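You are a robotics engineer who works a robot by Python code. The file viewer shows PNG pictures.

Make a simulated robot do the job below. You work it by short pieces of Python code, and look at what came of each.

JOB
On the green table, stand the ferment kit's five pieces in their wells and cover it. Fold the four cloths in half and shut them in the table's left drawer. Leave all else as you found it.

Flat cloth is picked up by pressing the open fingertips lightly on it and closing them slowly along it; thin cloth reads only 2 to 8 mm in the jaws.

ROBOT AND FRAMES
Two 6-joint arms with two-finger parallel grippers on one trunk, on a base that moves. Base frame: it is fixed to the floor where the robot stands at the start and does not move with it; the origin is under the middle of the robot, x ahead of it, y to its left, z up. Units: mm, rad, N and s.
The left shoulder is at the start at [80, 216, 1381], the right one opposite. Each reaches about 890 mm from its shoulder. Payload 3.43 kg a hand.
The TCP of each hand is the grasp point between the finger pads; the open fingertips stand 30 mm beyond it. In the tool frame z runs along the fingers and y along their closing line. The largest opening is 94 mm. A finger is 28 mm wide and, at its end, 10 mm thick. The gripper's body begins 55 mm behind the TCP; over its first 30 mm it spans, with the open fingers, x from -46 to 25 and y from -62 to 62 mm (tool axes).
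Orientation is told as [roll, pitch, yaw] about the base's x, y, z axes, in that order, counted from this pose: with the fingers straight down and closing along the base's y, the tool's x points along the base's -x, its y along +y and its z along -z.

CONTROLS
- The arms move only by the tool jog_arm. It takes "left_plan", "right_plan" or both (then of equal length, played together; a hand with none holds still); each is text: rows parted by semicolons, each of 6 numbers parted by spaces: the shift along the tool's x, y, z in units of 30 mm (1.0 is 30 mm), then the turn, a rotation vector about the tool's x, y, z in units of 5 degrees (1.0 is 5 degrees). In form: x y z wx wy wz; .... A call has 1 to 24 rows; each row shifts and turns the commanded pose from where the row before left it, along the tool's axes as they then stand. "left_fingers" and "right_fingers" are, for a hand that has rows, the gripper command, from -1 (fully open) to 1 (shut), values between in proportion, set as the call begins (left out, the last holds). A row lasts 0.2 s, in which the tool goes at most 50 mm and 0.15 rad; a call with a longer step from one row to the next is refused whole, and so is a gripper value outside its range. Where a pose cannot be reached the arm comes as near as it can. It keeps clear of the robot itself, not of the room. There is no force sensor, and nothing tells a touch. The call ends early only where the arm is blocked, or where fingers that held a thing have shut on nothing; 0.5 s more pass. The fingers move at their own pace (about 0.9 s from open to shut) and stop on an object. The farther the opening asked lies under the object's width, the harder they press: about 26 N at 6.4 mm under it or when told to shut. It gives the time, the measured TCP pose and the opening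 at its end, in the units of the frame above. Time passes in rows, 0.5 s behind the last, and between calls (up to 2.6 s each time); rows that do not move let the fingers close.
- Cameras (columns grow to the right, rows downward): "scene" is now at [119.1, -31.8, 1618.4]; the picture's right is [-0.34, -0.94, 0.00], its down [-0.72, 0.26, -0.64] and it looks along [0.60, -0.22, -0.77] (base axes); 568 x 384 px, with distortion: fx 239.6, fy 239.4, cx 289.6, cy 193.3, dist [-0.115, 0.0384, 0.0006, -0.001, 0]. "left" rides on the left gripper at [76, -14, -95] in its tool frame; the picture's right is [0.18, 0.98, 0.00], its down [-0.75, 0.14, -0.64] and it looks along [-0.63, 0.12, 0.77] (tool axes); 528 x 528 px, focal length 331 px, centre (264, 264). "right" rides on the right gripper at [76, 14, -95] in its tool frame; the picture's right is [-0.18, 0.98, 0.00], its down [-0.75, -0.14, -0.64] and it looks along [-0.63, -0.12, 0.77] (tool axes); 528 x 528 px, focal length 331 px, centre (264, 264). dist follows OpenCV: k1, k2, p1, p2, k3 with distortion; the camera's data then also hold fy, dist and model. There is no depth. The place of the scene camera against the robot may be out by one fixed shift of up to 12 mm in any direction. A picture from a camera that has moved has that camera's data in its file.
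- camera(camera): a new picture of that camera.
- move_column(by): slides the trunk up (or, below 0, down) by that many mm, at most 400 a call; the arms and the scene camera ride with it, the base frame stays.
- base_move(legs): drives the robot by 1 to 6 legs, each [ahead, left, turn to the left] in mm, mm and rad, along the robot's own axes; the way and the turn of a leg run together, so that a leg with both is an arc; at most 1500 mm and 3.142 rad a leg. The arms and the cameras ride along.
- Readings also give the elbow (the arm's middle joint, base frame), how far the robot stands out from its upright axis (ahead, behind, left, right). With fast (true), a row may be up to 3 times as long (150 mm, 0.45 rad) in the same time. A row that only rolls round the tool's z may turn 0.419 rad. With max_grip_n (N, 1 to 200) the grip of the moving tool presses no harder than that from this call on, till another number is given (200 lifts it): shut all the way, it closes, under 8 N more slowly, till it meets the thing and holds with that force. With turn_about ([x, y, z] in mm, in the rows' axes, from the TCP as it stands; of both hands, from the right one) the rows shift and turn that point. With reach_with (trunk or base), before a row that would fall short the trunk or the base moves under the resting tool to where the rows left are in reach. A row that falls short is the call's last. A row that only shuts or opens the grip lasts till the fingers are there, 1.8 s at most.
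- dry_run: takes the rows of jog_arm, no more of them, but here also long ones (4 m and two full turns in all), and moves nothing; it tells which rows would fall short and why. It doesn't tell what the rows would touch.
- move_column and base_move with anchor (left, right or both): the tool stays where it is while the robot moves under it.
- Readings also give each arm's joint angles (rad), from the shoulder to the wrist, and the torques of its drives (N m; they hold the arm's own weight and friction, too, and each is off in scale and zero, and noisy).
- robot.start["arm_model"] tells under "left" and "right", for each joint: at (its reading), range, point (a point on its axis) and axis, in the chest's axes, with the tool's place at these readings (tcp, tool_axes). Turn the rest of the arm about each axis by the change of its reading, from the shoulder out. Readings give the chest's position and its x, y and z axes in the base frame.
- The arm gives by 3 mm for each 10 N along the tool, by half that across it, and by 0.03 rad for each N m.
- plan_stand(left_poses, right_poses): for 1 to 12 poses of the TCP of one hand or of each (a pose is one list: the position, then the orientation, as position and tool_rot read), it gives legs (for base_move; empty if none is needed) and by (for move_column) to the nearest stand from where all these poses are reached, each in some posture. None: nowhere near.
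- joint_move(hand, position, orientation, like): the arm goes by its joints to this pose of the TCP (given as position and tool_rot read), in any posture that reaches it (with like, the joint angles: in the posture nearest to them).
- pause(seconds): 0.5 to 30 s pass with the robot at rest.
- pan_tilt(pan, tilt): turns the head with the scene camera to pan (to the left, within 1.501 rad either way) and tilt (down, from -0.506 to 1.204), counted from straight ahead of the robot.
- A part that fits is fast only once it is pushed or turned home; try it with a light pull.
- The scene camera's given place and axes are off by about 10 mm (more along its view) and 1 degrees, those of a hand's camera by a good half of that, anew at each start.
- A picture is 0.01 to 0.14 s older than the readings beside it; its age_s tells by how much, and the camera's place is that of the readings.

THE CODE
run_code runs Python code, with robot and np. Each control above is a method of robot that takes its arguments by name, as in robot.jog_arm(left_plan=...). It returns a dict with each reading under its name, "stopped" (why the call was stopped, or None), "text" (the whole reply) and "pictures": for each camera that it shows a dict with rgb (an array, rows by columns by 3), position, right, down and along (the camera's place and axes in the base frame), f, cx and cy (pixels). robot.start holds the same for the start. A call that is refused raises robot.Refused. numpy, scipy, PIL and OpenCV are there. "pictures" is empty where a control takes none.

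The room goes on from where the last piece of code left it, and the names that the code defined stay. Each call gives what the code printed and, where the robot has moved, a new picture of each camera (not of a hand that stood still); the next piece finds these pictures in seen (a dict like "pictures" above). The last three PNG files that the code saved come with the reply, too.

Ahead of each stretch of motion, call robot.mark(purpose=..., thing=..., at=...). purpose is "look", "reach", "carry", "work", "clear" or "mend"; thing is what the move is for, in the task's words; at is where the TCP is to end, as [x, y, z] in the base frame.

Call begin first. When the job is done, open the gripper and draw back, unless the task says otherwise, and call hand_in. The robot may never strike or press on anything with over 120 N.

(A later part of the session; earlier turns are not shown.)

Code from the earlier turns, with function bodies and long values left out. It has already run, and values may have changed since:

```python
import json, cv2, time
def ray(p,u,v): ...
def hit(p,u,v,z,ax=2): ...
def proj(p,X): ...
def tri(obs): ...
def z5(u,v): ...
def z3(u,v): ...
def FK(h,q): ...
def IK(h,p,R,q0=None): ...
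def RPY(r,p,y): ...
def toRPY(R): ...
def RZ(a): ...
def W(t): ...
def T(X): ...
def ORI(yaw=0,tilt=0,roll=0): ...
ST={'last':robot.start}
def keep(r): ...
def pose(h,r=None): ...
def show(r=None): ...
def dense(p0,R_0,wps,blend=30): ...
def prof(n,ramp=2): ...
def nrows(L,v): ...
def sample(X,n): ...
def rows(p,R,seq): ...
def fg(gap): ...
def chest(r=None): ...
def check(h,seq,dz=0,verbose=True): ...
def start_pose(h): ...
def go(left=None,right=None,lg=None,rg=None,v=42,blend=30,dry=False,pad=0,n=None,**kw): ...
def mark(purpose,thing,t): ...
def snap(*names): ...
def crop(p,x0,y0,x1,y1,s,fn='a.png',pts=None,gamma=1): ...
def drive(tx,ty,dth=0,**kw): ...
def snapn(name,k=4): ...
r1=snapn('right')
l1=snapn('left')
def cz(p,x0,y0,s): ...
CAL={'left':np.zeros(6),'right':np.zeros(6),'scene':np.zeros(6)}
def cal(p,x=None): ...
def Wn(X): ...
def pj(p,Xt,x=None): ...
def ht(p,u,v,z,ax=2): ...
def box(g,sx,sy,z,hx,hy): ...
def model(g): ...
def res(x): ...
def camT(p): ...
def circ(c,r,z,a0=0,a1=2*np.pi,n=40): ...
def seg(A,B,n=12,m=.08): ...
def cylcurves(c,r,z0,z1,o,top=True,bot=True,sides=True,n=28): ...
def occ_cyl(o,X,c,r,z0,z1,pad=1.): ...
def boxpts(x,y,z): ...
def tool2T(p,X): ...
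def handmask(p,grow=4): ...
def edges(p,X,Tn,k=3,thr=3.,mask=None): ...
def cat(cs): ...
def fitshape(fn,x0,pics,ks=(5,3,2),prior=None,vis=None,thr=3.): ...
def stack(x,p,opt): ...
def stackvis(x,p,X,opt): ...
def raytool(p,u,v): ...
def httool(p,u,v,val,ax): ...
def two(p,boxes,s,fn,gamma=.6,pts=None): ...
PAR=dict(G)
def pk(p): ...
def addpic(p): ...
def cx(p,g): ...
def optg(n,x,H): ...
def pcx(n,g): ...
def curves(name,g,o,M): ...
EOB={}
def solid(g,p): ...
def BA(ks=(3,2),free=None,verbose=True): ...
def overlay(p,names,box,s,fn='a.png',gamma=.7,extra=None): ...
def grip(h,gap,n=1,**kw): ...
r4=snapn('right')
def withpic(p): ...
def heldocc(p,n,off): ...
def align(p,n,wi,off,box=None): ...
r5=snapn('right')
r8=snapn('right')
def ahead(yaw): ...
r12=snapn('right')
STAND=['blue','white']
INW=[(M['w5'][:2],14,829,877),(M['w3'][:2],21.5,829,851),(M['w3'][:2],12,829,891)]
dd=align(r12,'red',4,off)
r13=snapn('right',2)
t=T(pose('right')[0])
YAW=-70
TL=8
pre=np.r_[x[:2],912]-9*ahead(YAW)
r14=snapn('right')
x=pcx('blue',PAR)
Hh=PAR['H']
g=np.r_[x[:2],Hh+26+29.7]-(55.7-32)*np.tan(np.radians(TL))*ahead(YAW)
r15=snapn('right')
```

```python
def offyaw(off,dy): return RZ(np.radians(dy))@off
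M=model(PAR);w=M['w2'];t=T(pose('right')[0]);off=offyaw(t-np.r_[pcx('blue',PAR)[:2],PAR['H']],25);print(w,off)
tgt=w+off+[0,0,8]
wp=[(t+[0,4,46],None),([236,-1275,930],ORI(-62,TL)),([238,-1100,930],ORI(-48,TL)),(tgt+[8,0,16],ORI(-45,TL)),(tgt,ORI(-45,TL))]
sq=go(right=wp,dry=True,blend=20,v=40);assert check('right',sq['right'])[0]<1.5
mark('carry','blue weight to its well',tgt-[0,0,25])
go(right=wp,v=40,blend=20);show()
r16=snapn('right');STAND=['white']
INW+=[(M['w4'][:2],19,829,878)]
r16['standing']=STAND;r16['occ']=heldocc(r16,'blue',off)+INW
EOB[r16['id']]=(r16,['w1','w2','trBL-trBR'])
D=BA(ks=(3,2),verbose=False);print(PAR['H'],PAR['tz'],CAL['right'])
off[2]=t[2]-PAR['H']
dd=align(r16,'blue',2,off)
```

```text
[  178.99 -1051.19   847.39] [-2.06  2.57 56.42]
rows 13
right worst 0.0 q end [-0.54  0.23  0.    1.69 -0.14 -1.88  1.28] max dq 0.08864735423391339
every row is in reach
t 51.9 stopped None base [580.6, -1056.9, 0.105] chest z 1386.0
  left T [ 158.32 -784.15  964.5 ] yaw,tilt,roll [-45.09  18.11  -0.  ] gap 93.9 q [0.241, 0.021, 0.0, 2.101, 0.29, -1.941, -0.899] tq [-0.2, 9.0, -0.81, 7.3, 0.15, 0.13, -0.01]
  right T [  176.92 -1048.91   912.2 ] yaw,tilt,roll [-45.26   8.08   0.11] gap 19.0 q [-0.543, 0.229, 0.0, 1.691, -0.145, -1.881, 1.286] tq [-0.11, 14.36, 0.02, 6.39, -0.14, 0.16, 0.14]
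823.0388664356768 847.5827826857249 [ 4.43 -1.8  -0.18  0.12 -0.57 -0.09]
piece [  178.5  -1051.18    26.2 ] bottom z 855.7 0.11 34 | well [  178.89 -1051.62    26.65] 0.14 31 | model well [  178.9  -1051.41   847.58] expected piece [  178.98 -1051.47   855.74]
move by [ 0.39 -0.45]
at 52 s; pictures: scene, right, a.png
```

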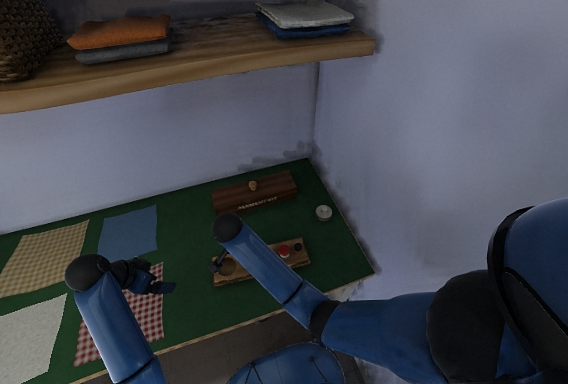

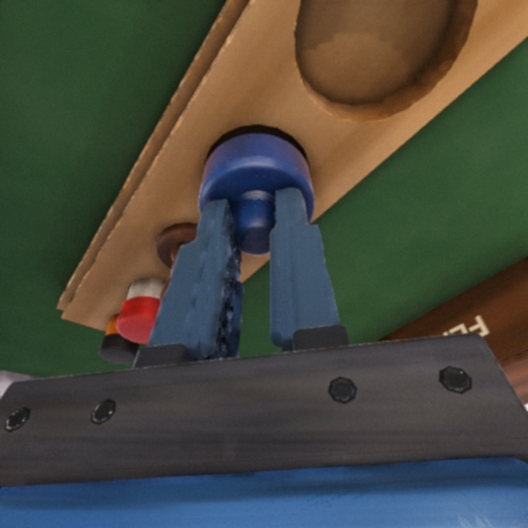

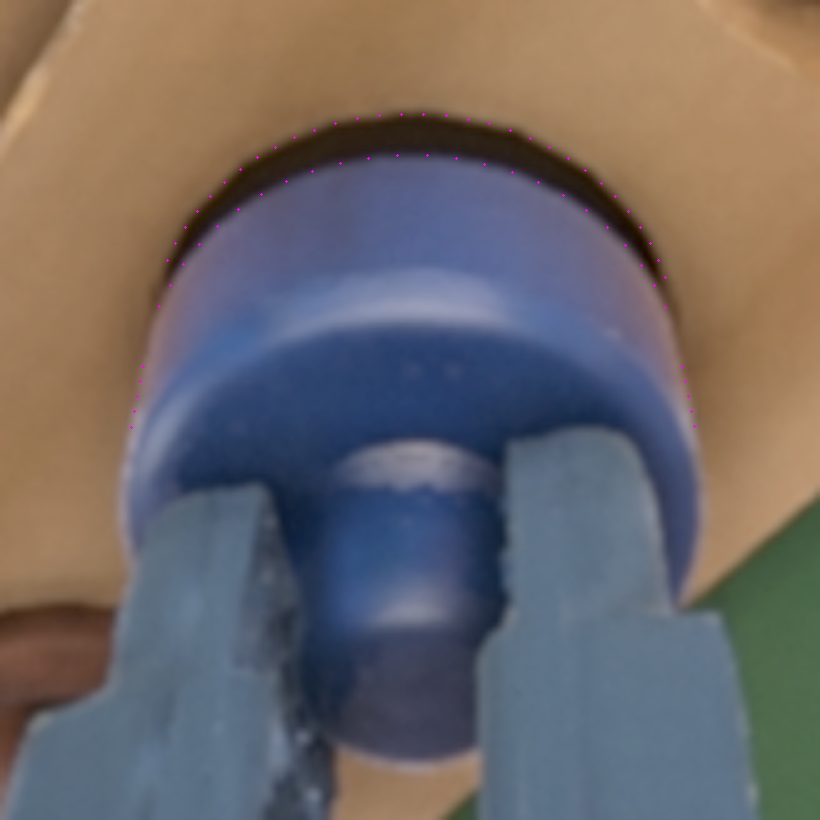

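```python
t=T(pose('right')[0])
go(right=[(t+[dd[0],dd[1],-4],None),(t+[dd[0],dd[1],-24.3],None)],v=7,blend=1);show()
r17=snapn('right',2);crop(r17,150,90,370,310,4,gamma=.7)
```

```text
t 53.6 stopped None base [580.6, -1056.9, 0.105] chest z 1386.0
  left T [ 158.13 -784.13  964.6 ] yaw,tilt,roll [-45.09  18.11  -0.  ] gap 93.9 q [0.241, 0.021, 0.0, 2.101, 0.29, -1.941, -0.899] tq [0.17, 9.45, -0.79, 7.11, 0.16, 0.25, -0.05]
  right T [  177.45 -1048.66   887.5 ] yaw,tilt,roll [-44.75   8.08   0.  ] gap 19.0 q [-0.543, 0.218, 0.0, 1.627, -0.141, -1.808, 1.29] tq [0.12, 14.15, 0.13, 6.67, -0.25, 0.07, 0.1]
at 54 s; pictures: scene, right, a.png
```

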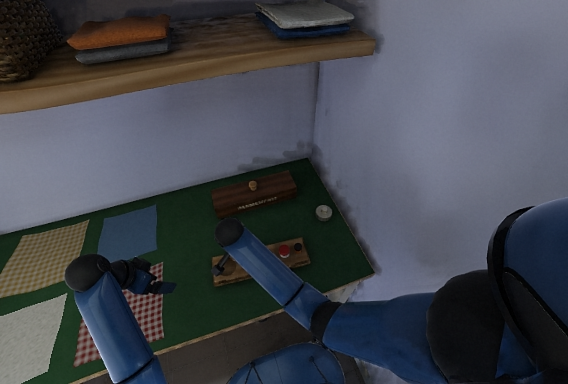

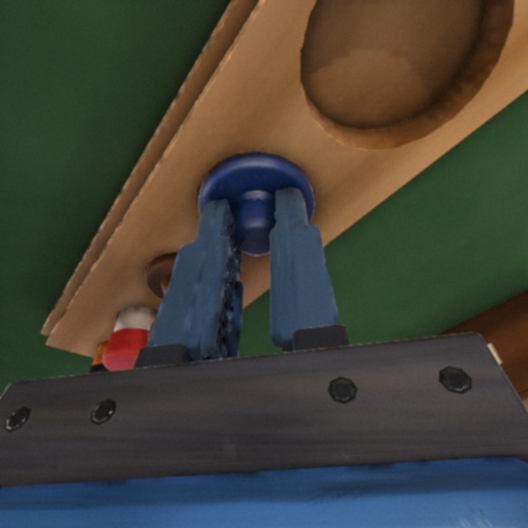

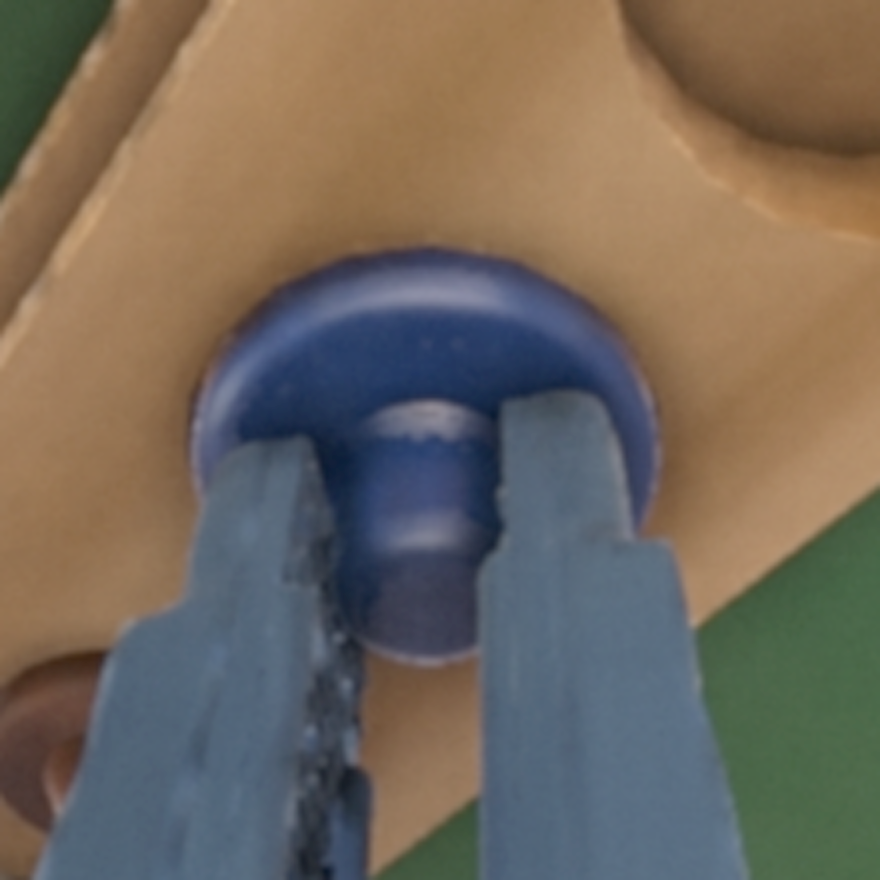

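```python
t=T(pose('right')[0])
mark('clear','blue weight',t+[0,0,42])
grip('right',42)
x=pcx('white',PAR);YAW=-66;TL=8
pre=np.r_[x[:2],912]-9*ahead(YAW)
mark('reach','white weight of the ferment kit',pre)
go(right=[(t+[2,0,44],None),([245,-1110,936],ORI(-50,TL)),(pre+[-4,34,16],ORI(YAW,TL)),(pre,ORI(YAW,TL))],v=44,blend=16);show()
r18=snapn('right')
r18['standing']=STAND;EOB[r18['id']]=(r18,['white']);D=BA(ks=(3,2),verbose=False)
x=pcx('white',PAR);print(x,PAR['H'],PAR['tz'],CAL['right'])
overlay(r18,['white'],(170,80,350,260),5)
```

```text
t 57.1 stopped None base [580.6, -1056.9, 0.105] chest z 1386.0
  left T [ 158.03 -784.12  964.6 ] yaw,tilt,roll [-45.09  18.11  -0.  ] gap 93.9 q [0.241, 0.021, 0.0, 2.101, 0.29, -1.941, -0.899] tq [-0.39, 9.16, -0.43, 7.36, 0.17, 0.15, 0.02]
  right T [  281.88 -1367.7    911.2 ] yaw,tilt,roll [-66.29   7.68  -0.23] gap 42.2 q [0.188, 0.401, 0.0, 1.436, -0.113, -1.761, 0.942] tq [-0.36, 16.06, -0.08, 6.82, -0.22, 0.21, 0.11]
[  286.89 -1375.03    32.23    20.44    11.09    38.82] 823.0856278018318 847.6117369426831 [ 4.44 -1.74 -0.2   0.15 -0.58 -0.09]
at 57 s; pictures: scene, right, a.png
```

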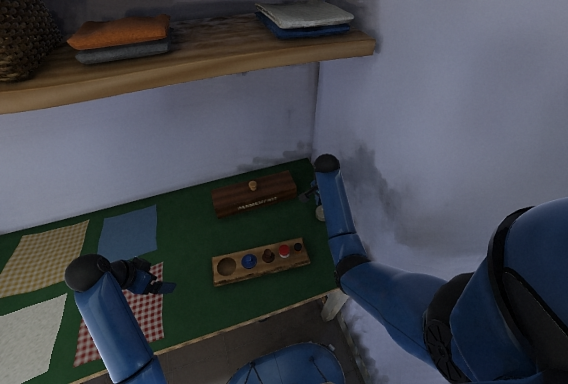

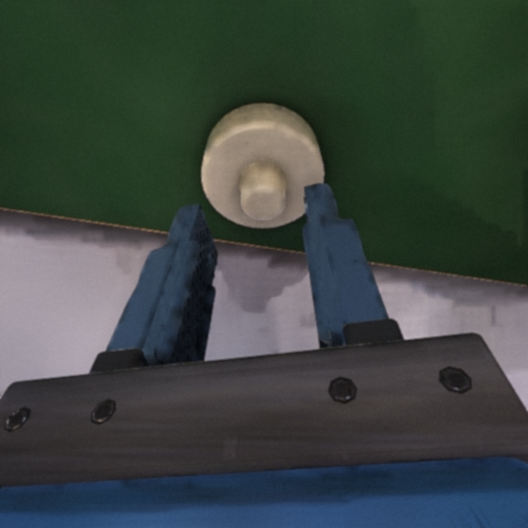

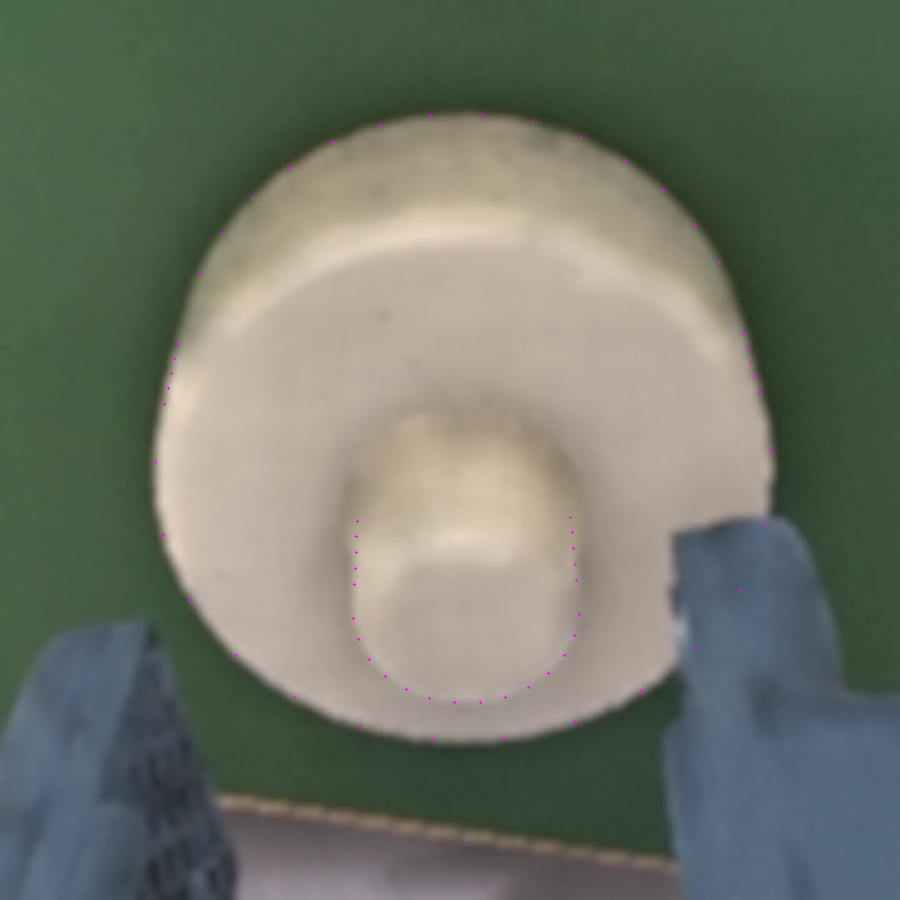

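```python
Hh=PAR['H'];g=np.r_[x[:2],Hh+25.5+29.7]-(55.2-32)*np.tan(np.radians(TL))*ahead(YAW)
mark('reach','white weight of the ferment kit',g)
go(right=[(g,ORI(YAW,TL))],v=20)
grip('right',0,max_grip_n=20);show()
r19=snapn('right',2)
assert 17<ST['last']['right_finger_gap']<24
M=model(PAR);w=M['w1'];t=T(pose('right')[0]);off=offyaw(t-np.r_[x[:2],PAR['H']],56);print(w,off)
tgt=w+off+[0,0,8]
wp=[(t+[0,4,46],None),([262,-1120,930],ORI(-32,TL)),(tgt+[10,-6,16],ORI(-10,TL)),(tgt,ORI(-10,TL))]
sq=go(right=wp,dry=True,blend=20,v=40);assert check('right',sq['right'])[0]<1.5
mark('carry','white weight to its well',tgt-[0,0,25])
go(right=wp,v=40,blend=20);show()
r20=snapn('right');STAND=[]
INW+=[(M['w2'][:2],27,829,853),(M['w2'][:2],12,829,871)]
r20['standing']=STAND;r20['occ']=heldocc(r20,'white',off)+INW
EOB[r20['id']]=(r20,['w1','trBL-trBR','cbFL-cbFR'])
D=BA(ks=(3,2),verbose=False);print(PAR['H'],PAR['tz'],CAL['right'])
off[2]=t[2]-PAR['H']
dd=align(r20,'white',1,off)
```

```text
t 59.3 stopped None base [580.6, -1056.9, 0.105] chest z 1386.0
  left T [ 157.93 -784.11  964.6 ] yaw,tilt,roll [-45.09  18.11  -0.  ] gap 93.9 q [0.241, 0.021, 0.0, 2.101, 0.29, -1.941, -0.899] tq [0.18, 9.16, -0.74, 7.34, 0.23, 0.26, 0.03]
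  right T [  285.7  -1371.43   878.6 ] yaw,tilt,roll [-65.78   8.02   0.11] gap 21.7 q [0.194, 0.4, 0.0, 1.333, -0.113, -1.651, 0.941] tq [-0.14, 16.73, 0.0, 6.51, -0.05, 0.31, 0.1]
[ 184.93 -974.78  847.61] [-3.65  1.04 55.51]
rows 15
right worst 0.0 q end [-0.66  0.31  0.    1.56 -0.11 -1.78  0.8 ] max dq 0.07628956274481913
every row is in reach
t 62.7 stopped None base [580.6, -1056.9, 0.105] chest z 1386.0
  left T [ 158.31 -784.25  964.5 ] yaw,tilt,roll [-45.09  18.11  -0.  ] gap 93.9 q [0.241, 0.021, 0.0, 2.101, 0.29, -1.941, -0.899] tq [-0.01, 9.21, -0.53, 7.17, 0.1, 0.2, -0.04]
  right T [ 182.56 -973.18  910.4 ] yaw,tilt,roll [-10.26   7.91  -0.17] gap 21.3 q [-0.656, 0.319, 0.0, 1.557, -0.106, -1.785, 0.81] tq [-0.18, 16.65, -0.01, 6.9, -0.08, 0.21, 0.13]
823.0795475364927 847.6048316818358 [ 4.45 -1.75 -0.24  0.14 -0.58 -0.09]
piece [ 185.5  -974.43   32.27] bottom z 854.9 0.1 34 | well [ 184.99 -974.79   32.6 ] 0.18 29 | model well [ 184.97 -974.74  847.6 ] expected piece [ 186.22 -974.21  854.88]
move by [-0.52 -0.36]
at 63 s; pictures: scene, right, a.png
```

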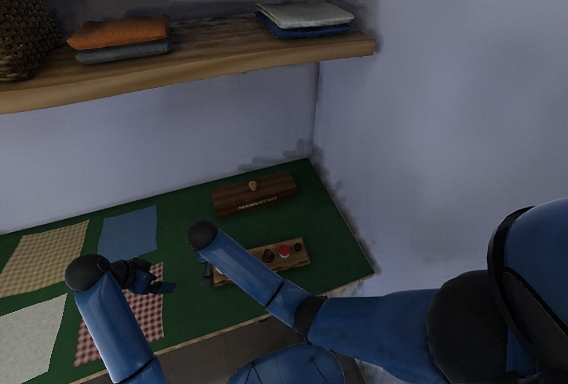

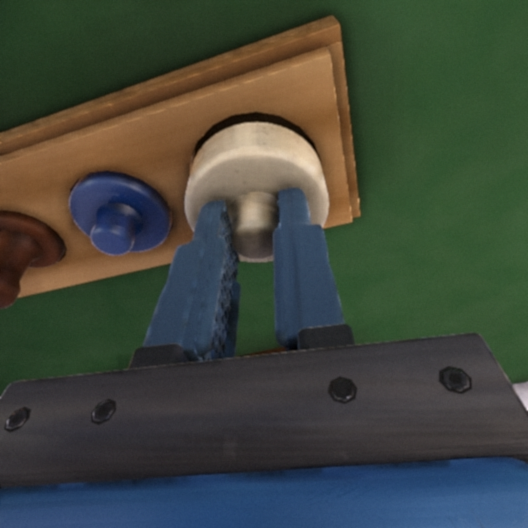

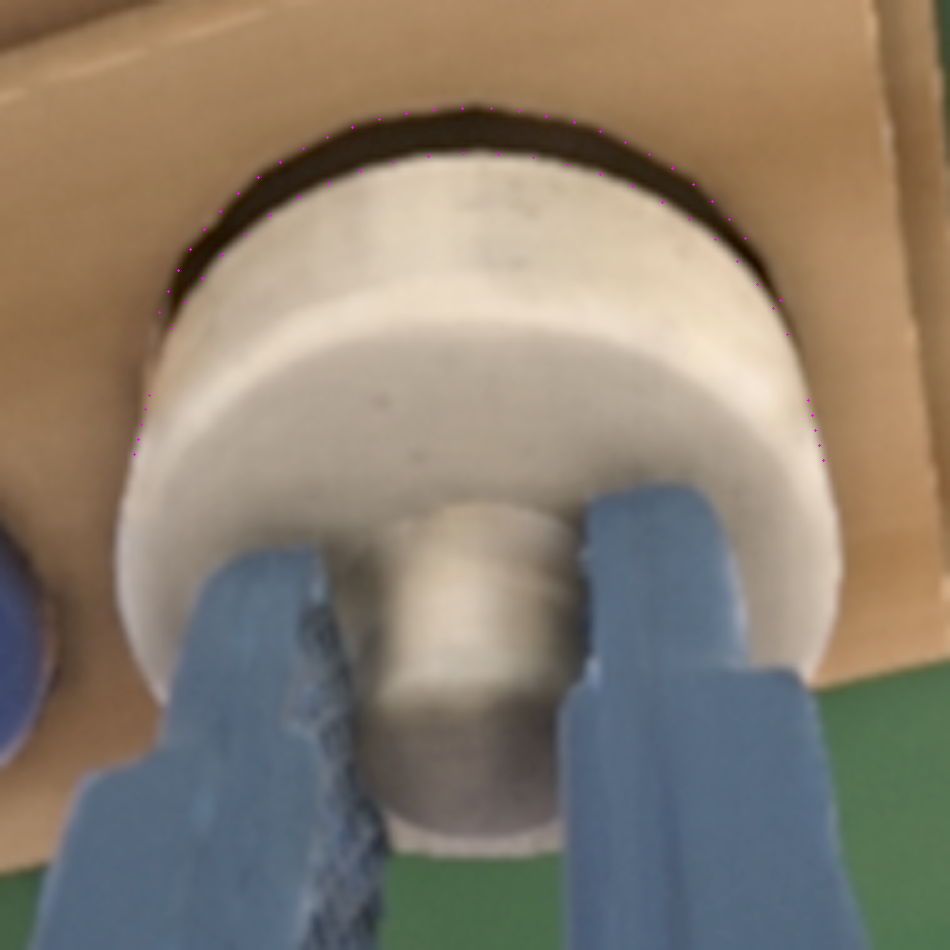

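```python
t=T(pose('right')[0])
go(right=[(t+[dd[0],dd[1],-4],None),(t+[dd[0],dd[1],-23.5],None)],v=7,blend=1);show()
r21=snapn('right',3);crop(r21,120,0,420,310,3,gamma=.7)
```

```text
t 64.5 stopped None base [580.6, -1056.9, 0.105] chest z 1386.0
  left T [ 158.14 -784.03  964.5 ] yaw,tilt,roll [-45.09  18.11  -0.  ] gap 93.9 q [0.241, 0.021, 0.0, 2.101, 0.29, -1.941, -0.899] tq [0.12, 9.29, -0.54, 7.63, 0.2, 0.24, -0.02]
  right T [ 182.34 -973.36  887.1 ] yaw,tilt,roll [-10.26   7.91  -0.17] gap 21.3 q [-0.656, 0.309, 0.0, 1.499, -0.105, -1.717, 0.817] tq [0.18, 16.49, -0.12, 6.77, -0.14, 0.16, 0.1]
at 65 s; pictures: scene, right, a.png
```

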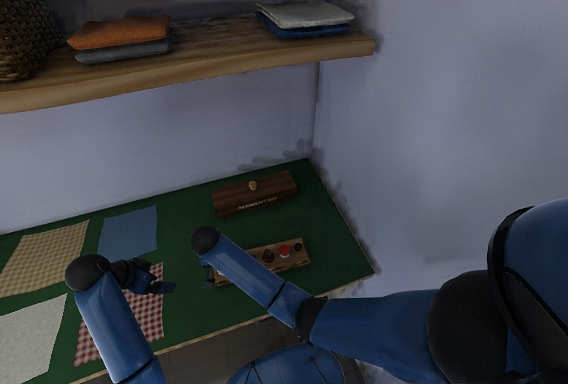

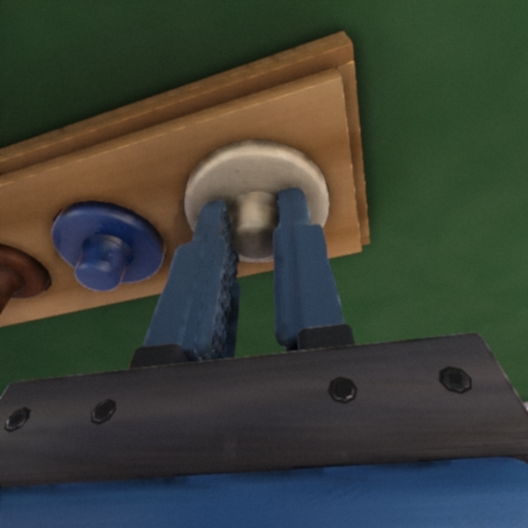

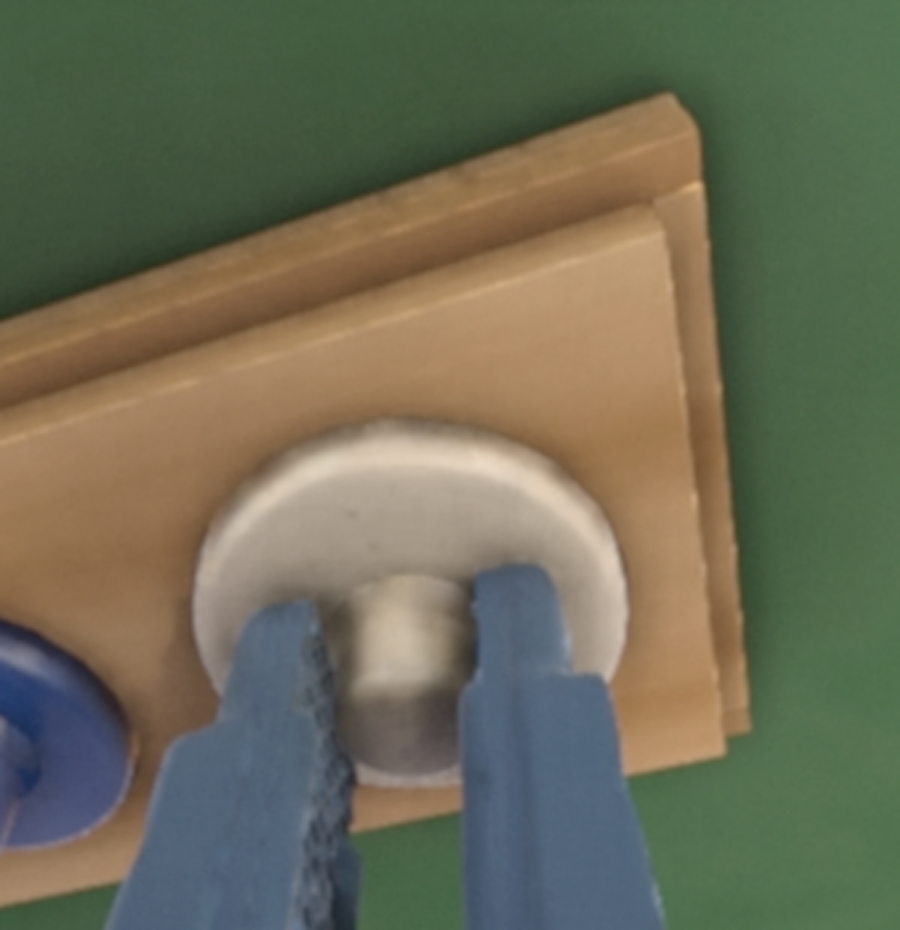

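```python
t=T(pose('right')[0]);print({k:round(PAR[k],1) for k in('cx','cy','ca','chx','chy','cz','kz','tx','ty','ta','thx','thy')})
mark('clear','white weight',t+[0,0,42])
grip('right',52)
TL=20;pre=np.array([PAR['cx']-22,PAR['cy'],962])
wp=[(t+[2,0,44],None),([360,-1110,972],ORI(0,TL)),(pre,ORI(0.5,TL))]
sq=go(right=wp,dry=True,blend=20,v=42);assert check('right',sq['right'])[0]<1.5
mark('reach','cover of the ferment kit',pre)
go(right=wp,v=42,blend=20);show()
r22=snapn('right');l22=snapn('left');s22=snapn('scene')
crop(r22,160,120,360,300,5,gamma=.7)
```

```text
{'cx': 449.5, 'cy': -1137.8, 'ca': 0.4, 'chx': 48.5, 'chy': 164.1, 'cz': 888.6, 'kz': 914.6, 'tx': 176.1, 'ty': -1086.9, 'ta': -4.5, 'thx': 44.1, 'thy': 158.8}
rows 11
right worst 0.0 q end [-0.19  0.7   0.    1.06 -0.06 -1.41  0.18] max dq 0.16279156226967784
every row is in reach
t 68.1 stopped None base [580.6, -1056.9, 0.105] chest z 1386.0
  left T [ 158.03 -784.12  964.5 ] yaw,tilt,roll [-45.09  18.11  -0.  ] gap 93.9 q [0.241, 0.021, 0.0, 2.101, 0.29, -1.941, -0.899] tq [-0.11, 9.64, -0.57, 7.2, 0.12, 0.16, -0.07]
  right T [  427.75 -1137.54   960.8 ] yaw,tilt,roll [ 0.34 19.88  0.4 ] gap 52.4 q [-0.192, 0.698, 0.0, 1.058, -0.058, -1.412, 0.185] tq [0.22, 21.04, 0.07, 7.06, -0.11, 0.53, 0.12]
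at 68 s; pictures: scene, right, a.png
```

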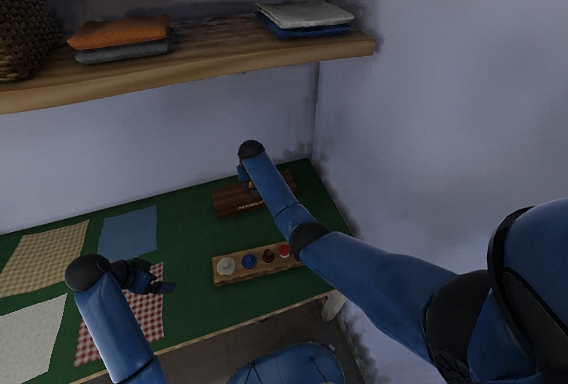

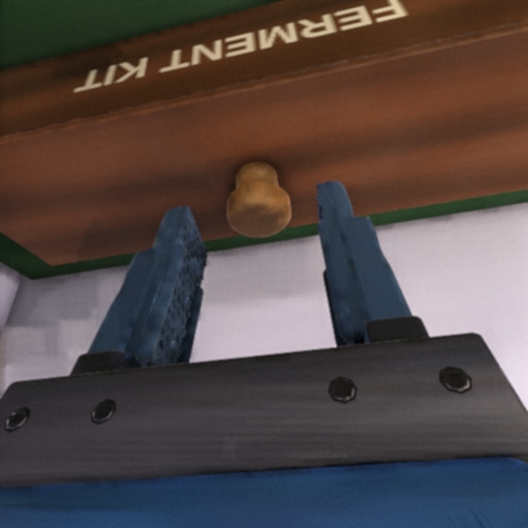

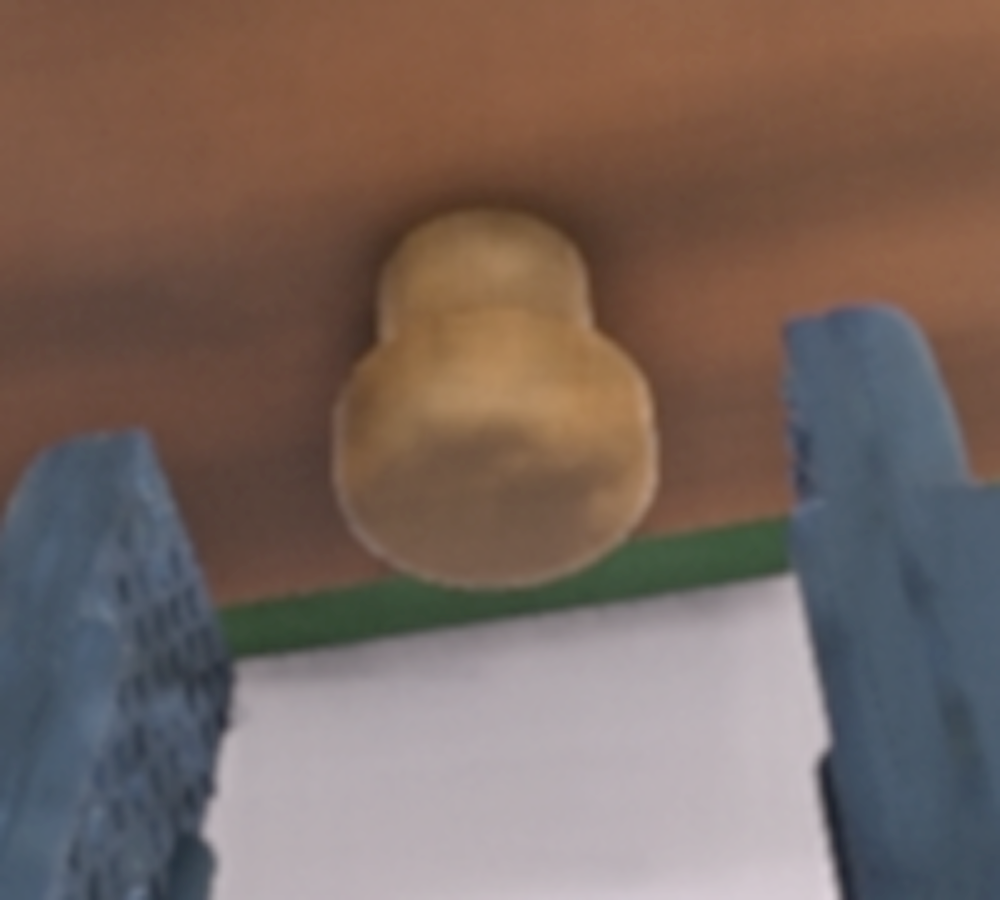

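```python
_model=model
def model(g):
    M=_model(g);t=np.array([g['tx'],g['ty'],g['ta']])
    if 'lhx' in g:
        for n,(sx,sy) in dict(FL=(-1,1),FR=(-1,-1),BL=(1,1),BR=(1,-1)).items():
            M['l'+n]=box(t,sx,sy,g['lz'],g['lhx'],g['lhy']);M['lb'+n]=box(t,sx,sy,g['H'],g['lhx'],g['lhy'])
    return M
print(ht(r21,343,31,PAR['H']),ht(r5,157,68,PAR['H']),model(PAR)['trFL'],model(PAR)['trFR'])
PAR.update(lhx=50.5,lhy=165,lz=PAR['H']+15)
r22['standing']=[];r22['occ']=[(np.array([PAR['cx'],PAR['cy']]),15,889,916)]
EOB[r22['id']]=(r22,['cbFL-cbFR','cBL-cBR','cFR-cBR'])
l22['standing']=[];l22['occ']=INW;EOB[l22['id']]=(l22,['cbFL-cbFR','cbFL-cbBL','cbBL-cBL','lbFL-lbFR','lbFL-lbBL','trBL-trBR'])
for p,n in ((r1,['lbFL-lbFR','lFR-lBR']),(l1,['lbFL-lbFR','lbFL-lbBL']),(r4,['lbFL-lbFR','lFR-lBR']),(r8,['lbFL-lbFR']),(r20,['lbFL-lbFR','lFL-lBL']),(r16,['lbFL-lbFR']),(r12,['lbFL-lbFR'])):
    EOB[p['id']]=(p,list(dict.fromkeys(EOB[p['id']][1]+n)))
D=BA(ks=(4,3,2),verbose=False);print({k:round(PAR[k],2) for k in('H','cx','cy','ca','chx','chy','cz','kz','tx','ty','ta','thx','thy','tz','lhx','lhy','lz')})
overlay(r22,['cbFL-cbFR','cBL-cBR','cFR-cBR','cFL-cFR'],(0,0,528,300),3,extra=np.r_[circ([PAR['cx'],PAR['cy']],10,PAR['cz'])[0],circ([PAR['cx'],PAR['cy']],13,PAR['kz'])[0]])
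overlay(r20,['lbFL-lbFR','lFL-lBL','lFL-lFR','trFL-trFR','trFL-trBL','trBL-trBR'],(130,0,400,260),5,'b.png')
overlay(r4,['lbFL-lbFR','lFR-lBR','lFL-lFR','trFL-trFR','trFR-trBR','trBL-trBR'],(130,0,400,260),5,'c.png')
```

```text
[ 139.58 -921.3   823.08] [  113.85 -1247.22   823.08] [ 144.64 -925.12  847.6 ] [  119.58 -1241.65   847.6 ]
{'H': 823.32, 'cx': 450.14, 'cy': -1137.96, 'ca': 0.33, 'chx': 49.33, 'chy': 163.52, 'cz': 890.98, 'kz': 914.93, 'tx': 175.78, 'ty': -1088.17, 'ta': -4.52, 'thx': 44.07, 'thy': 157.95, 'tz': 848.19, 'lhx': 50.07, 'lhy': 164.38, 'lz': 836.83}
at 68 s; pictures: a.png, b.png, c.png
```

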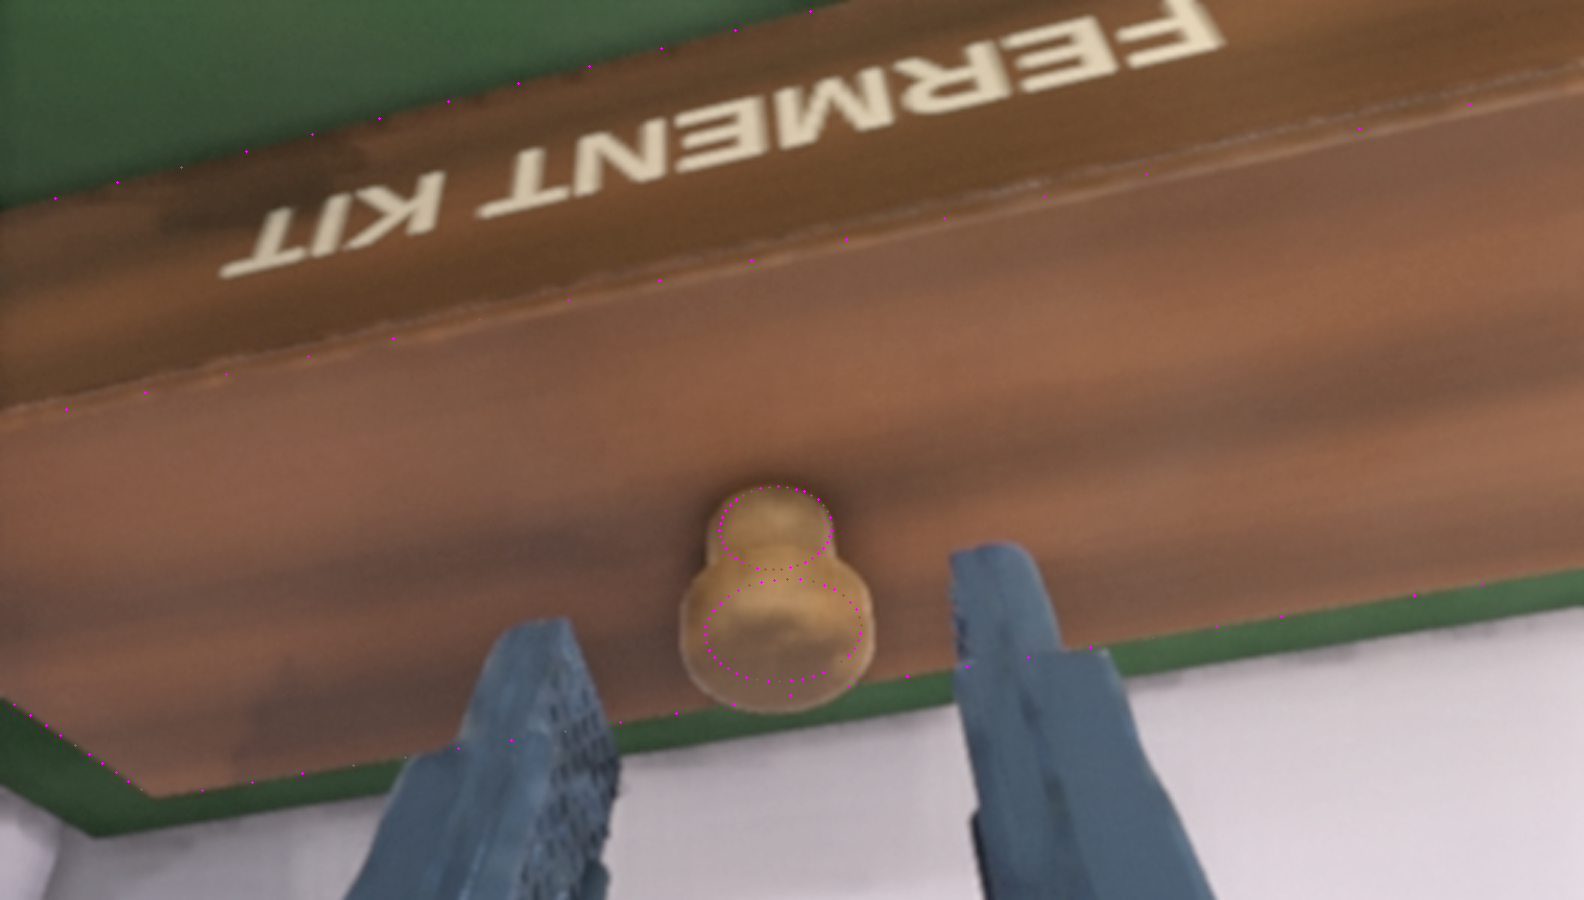

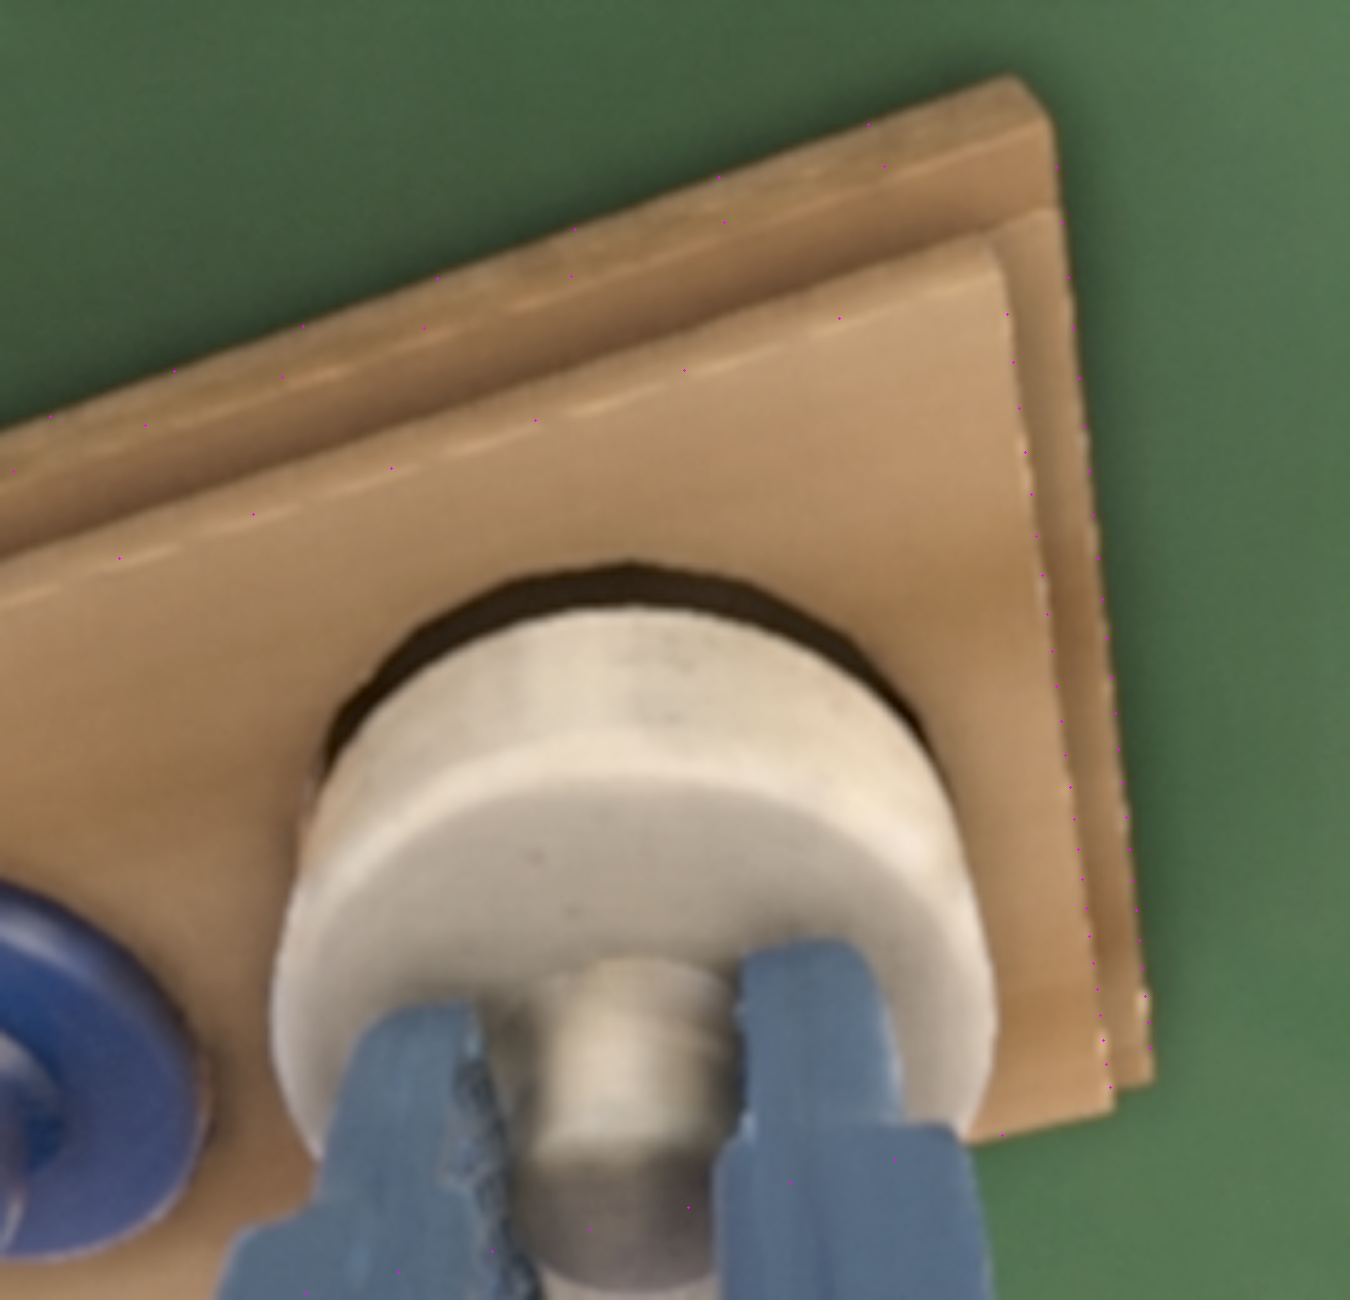

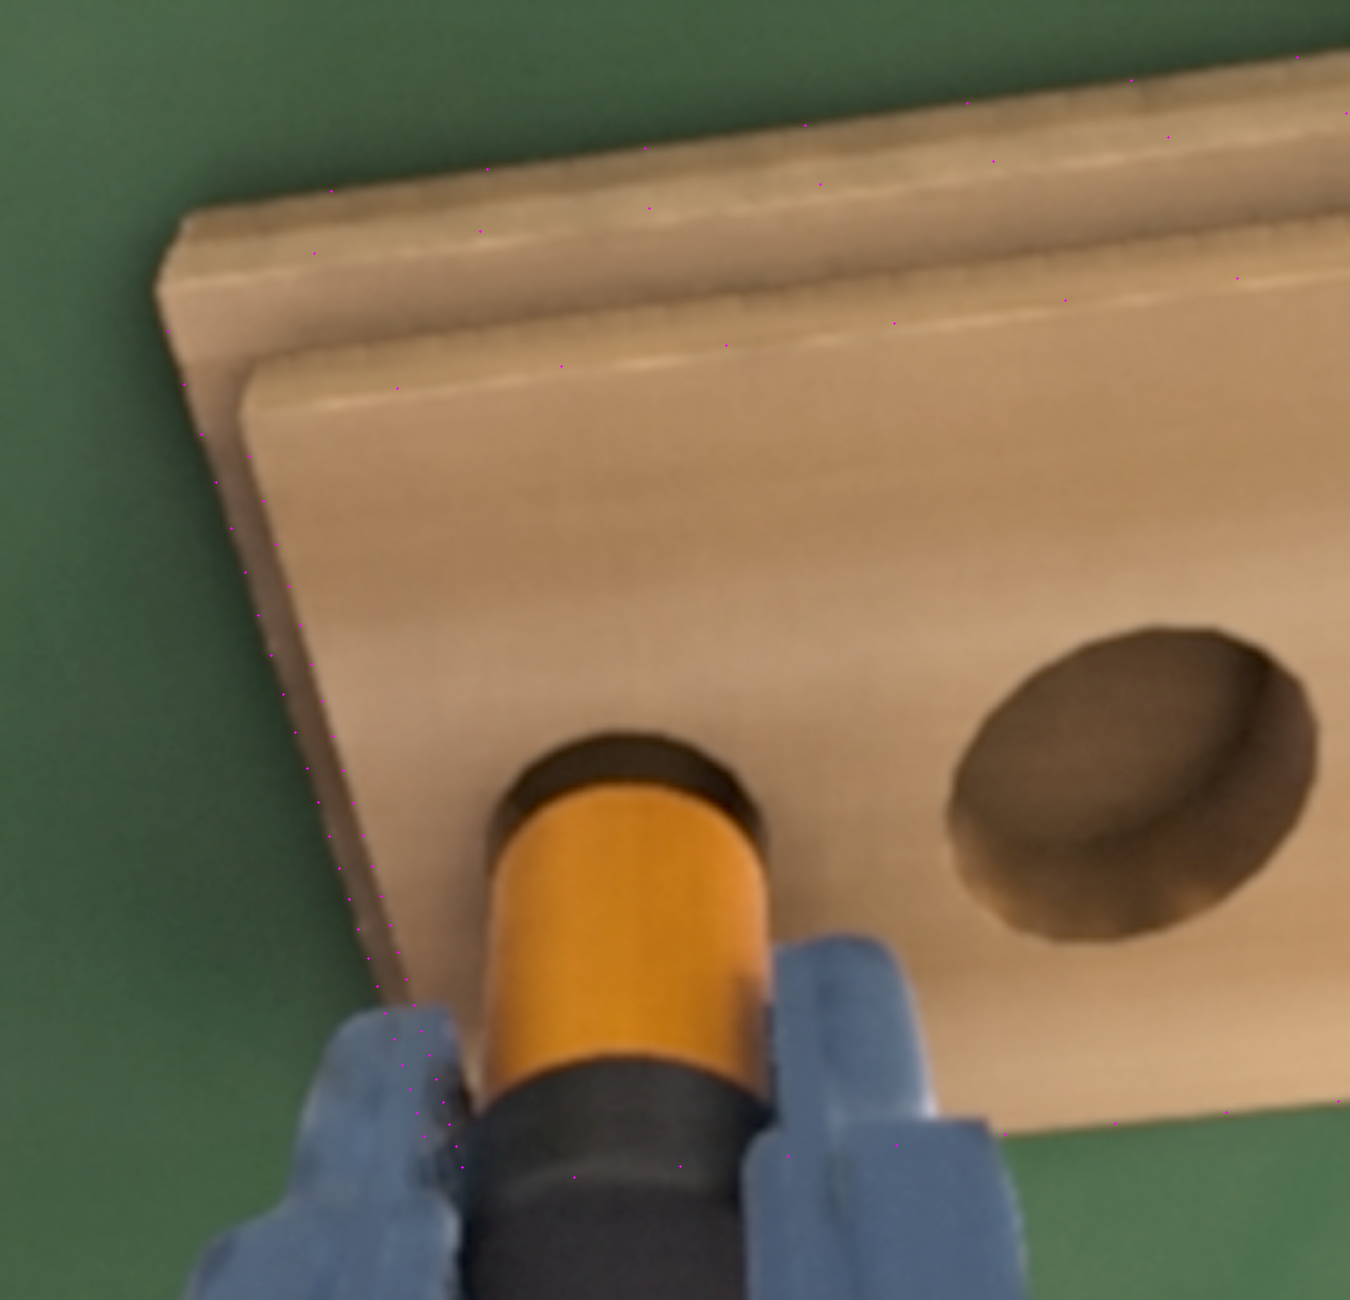

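```python
g=np.array([444.8,-1138.7,927.3])
mark('reach','cover of the ferment kit',g)
go(right=[(g+[-1,0,12],ORI(.33,TL)),(g,ORI(.33,TL))],v=18,blend=6)
r23a=snapn('right',3)
grip('right',0,max_grip_n=30);show()
r23=snapn('right');l23=snapn('left')
print(np.abs(r23['rgb'][:120].astype(float)-r23a['rgb'][:120]).mean())
print(cv2.phaseCorrelate(cv2.cvtColor(r23a['rgb'][:150],cv2.COLOR_RGB2GRAY).astype(float),cv2.cvtColor(r23['rgb'][:150],cv2.COLOR_RGB2GRAY).astype(float)))
```

```text
t 70.9 stopped None base [580.6, -1056.9, 0.105] chest z 1385.9
  left T [ 158.43 -784.06  964.4 ] yaw,tilt,roll [-45.09  18.11  -0.  ] gap 93.9 q [0.241, 0.021, 0.0, 2.101, 0.29, -1.941, -0.899] tq [0.11, 9.35, -0.81, 7.46, 0.18, 0.19, 0.04]
  right T [  445.05 -1138.48   927.5 ] yaw,tilt,roll [ 0.4  20.   -0.29] gap 31.2 q [-0.188, 0.768, 0.0, 0.822, -0.07, -1.25, 0.192] tq [0.1, 24.37, 0.17, 7.99, -0.11, 0.56, 0.08]
6.525189393939394
((-0.5236910683092333, 1.737861467572472), 1.1552693242108072)
at 71 s; pictures: scene, right
```

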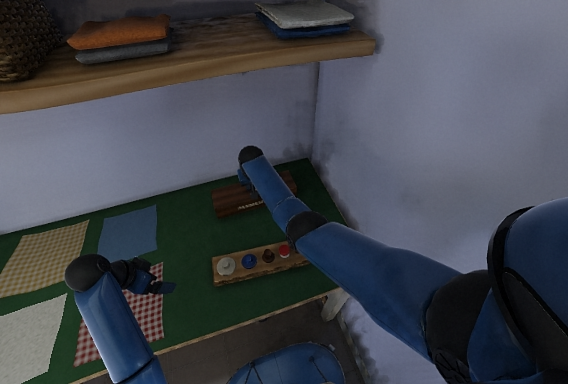

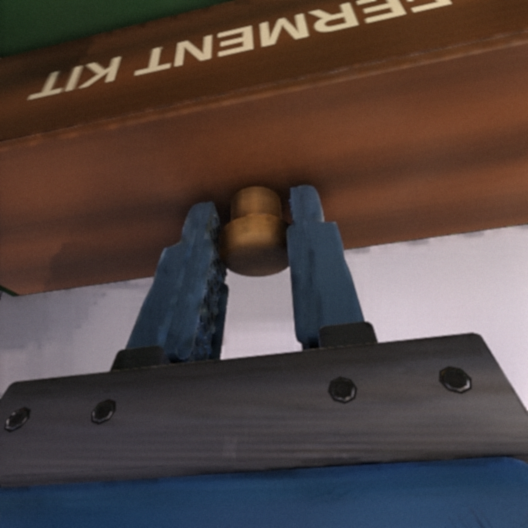

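```python
t=T(pose('right')[0]);dy=PAR['ta']-PAR['ca']
coff=t-np.array([PAR['cx'],PAR['cy'],PAR['H']]);print(coff)
tgt=np.array([PAR['tx'],PAR['ty'],PAR['tz']+8])+offyaw(coff,dy);Rt=ORI(.33+dy,TL)
wp=[(t+[-6,0,45],None),([350,-1122,1008],ORI(-1.5,TL)),(np.r_[tgt[:2],1008],Rt),(tgt,Rt)]
sq=go(right=wp,dry=True,blend=10,v=28)
print([ (np.round(T(p)).tolist()) for p,R in sq['right']])
```

```text
[ -5.09  -0.52 104.18]
rows 16
right worst 0.0 q end [-0.49  0.07  0.    2.03 -0.19 -1.79  0.5 ] max dq 0.16649968335539356
every row is in reach
[[444.0, -1138.0, 934.0], [442.0, -1138.0, 951.0], [433.0, -1137.0, 974.0], [409.0, -1133.0, 985.0], [384.0, -1128.0, 994.0], [359.0, -1124.0, 1004.0], [333.0, -1119.0, 1008.0], [306.0, -1114.0, 1008.0], [280.0, -1109.0, 1008.0], [253.0, -1104.0, 1008.0], [226.0, -1099.0, 1008.0], [200.0, -1094.0, 1008.0], [174.0, -1089.0, 1007.0], [171.0, -1088.0, 983.0], [171.0, -1088.0, 967.0], [171.0, -1088.0, 960.0]]
at 71 s; pictures: scene
```

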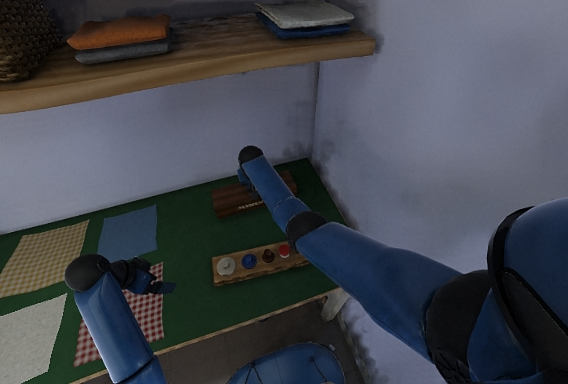

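```python
mark('carry','cover onto the ferment kit',tgt-[0,0,17])
go(right=[(t+[-6,0,45],None),([350,-1122,1009],ORI(-1.5,TL)),(np.r_[tgt[0]+20,tgt[1]-2,1009],Rt),(np.r_[tgt[:2],1004],Rt)],blend=16,v=32);show()
r24=snapn('right');l24=snapn('left');s24=snapn('scene')
crop(l24,0,100,300,380,4,gamma=.65)
```

```text
t 73.8 stopped None base [580.6, -1056.9, 0.105] chest z 1386.0
  left T [ 158.32 -784.15  964.5 ] yaw,tilt,roll [-45.09  18.11  -0.  ] gap 93.9 q [0.241, 0.021, 0.0, 2.101, 0.29, -1.941, -0.899] tq [-0.03, 9.2, -0.68, 7.19, 0.19, 0.19, -0.04]
  right T [  170.5  -1089.35  1005.2 ] yaw,tilt,roll [-4.3  19.88  0.11] gap 31.2 q [-0.489, 0.122, 0.0, 2.115, -0.195, -1.932, 0.466] tq [0.23, 12.6, 0.14, 6.58, -0.19, 0.65, 0.09]
at 74 s; pictures: scene, right, a.png
```

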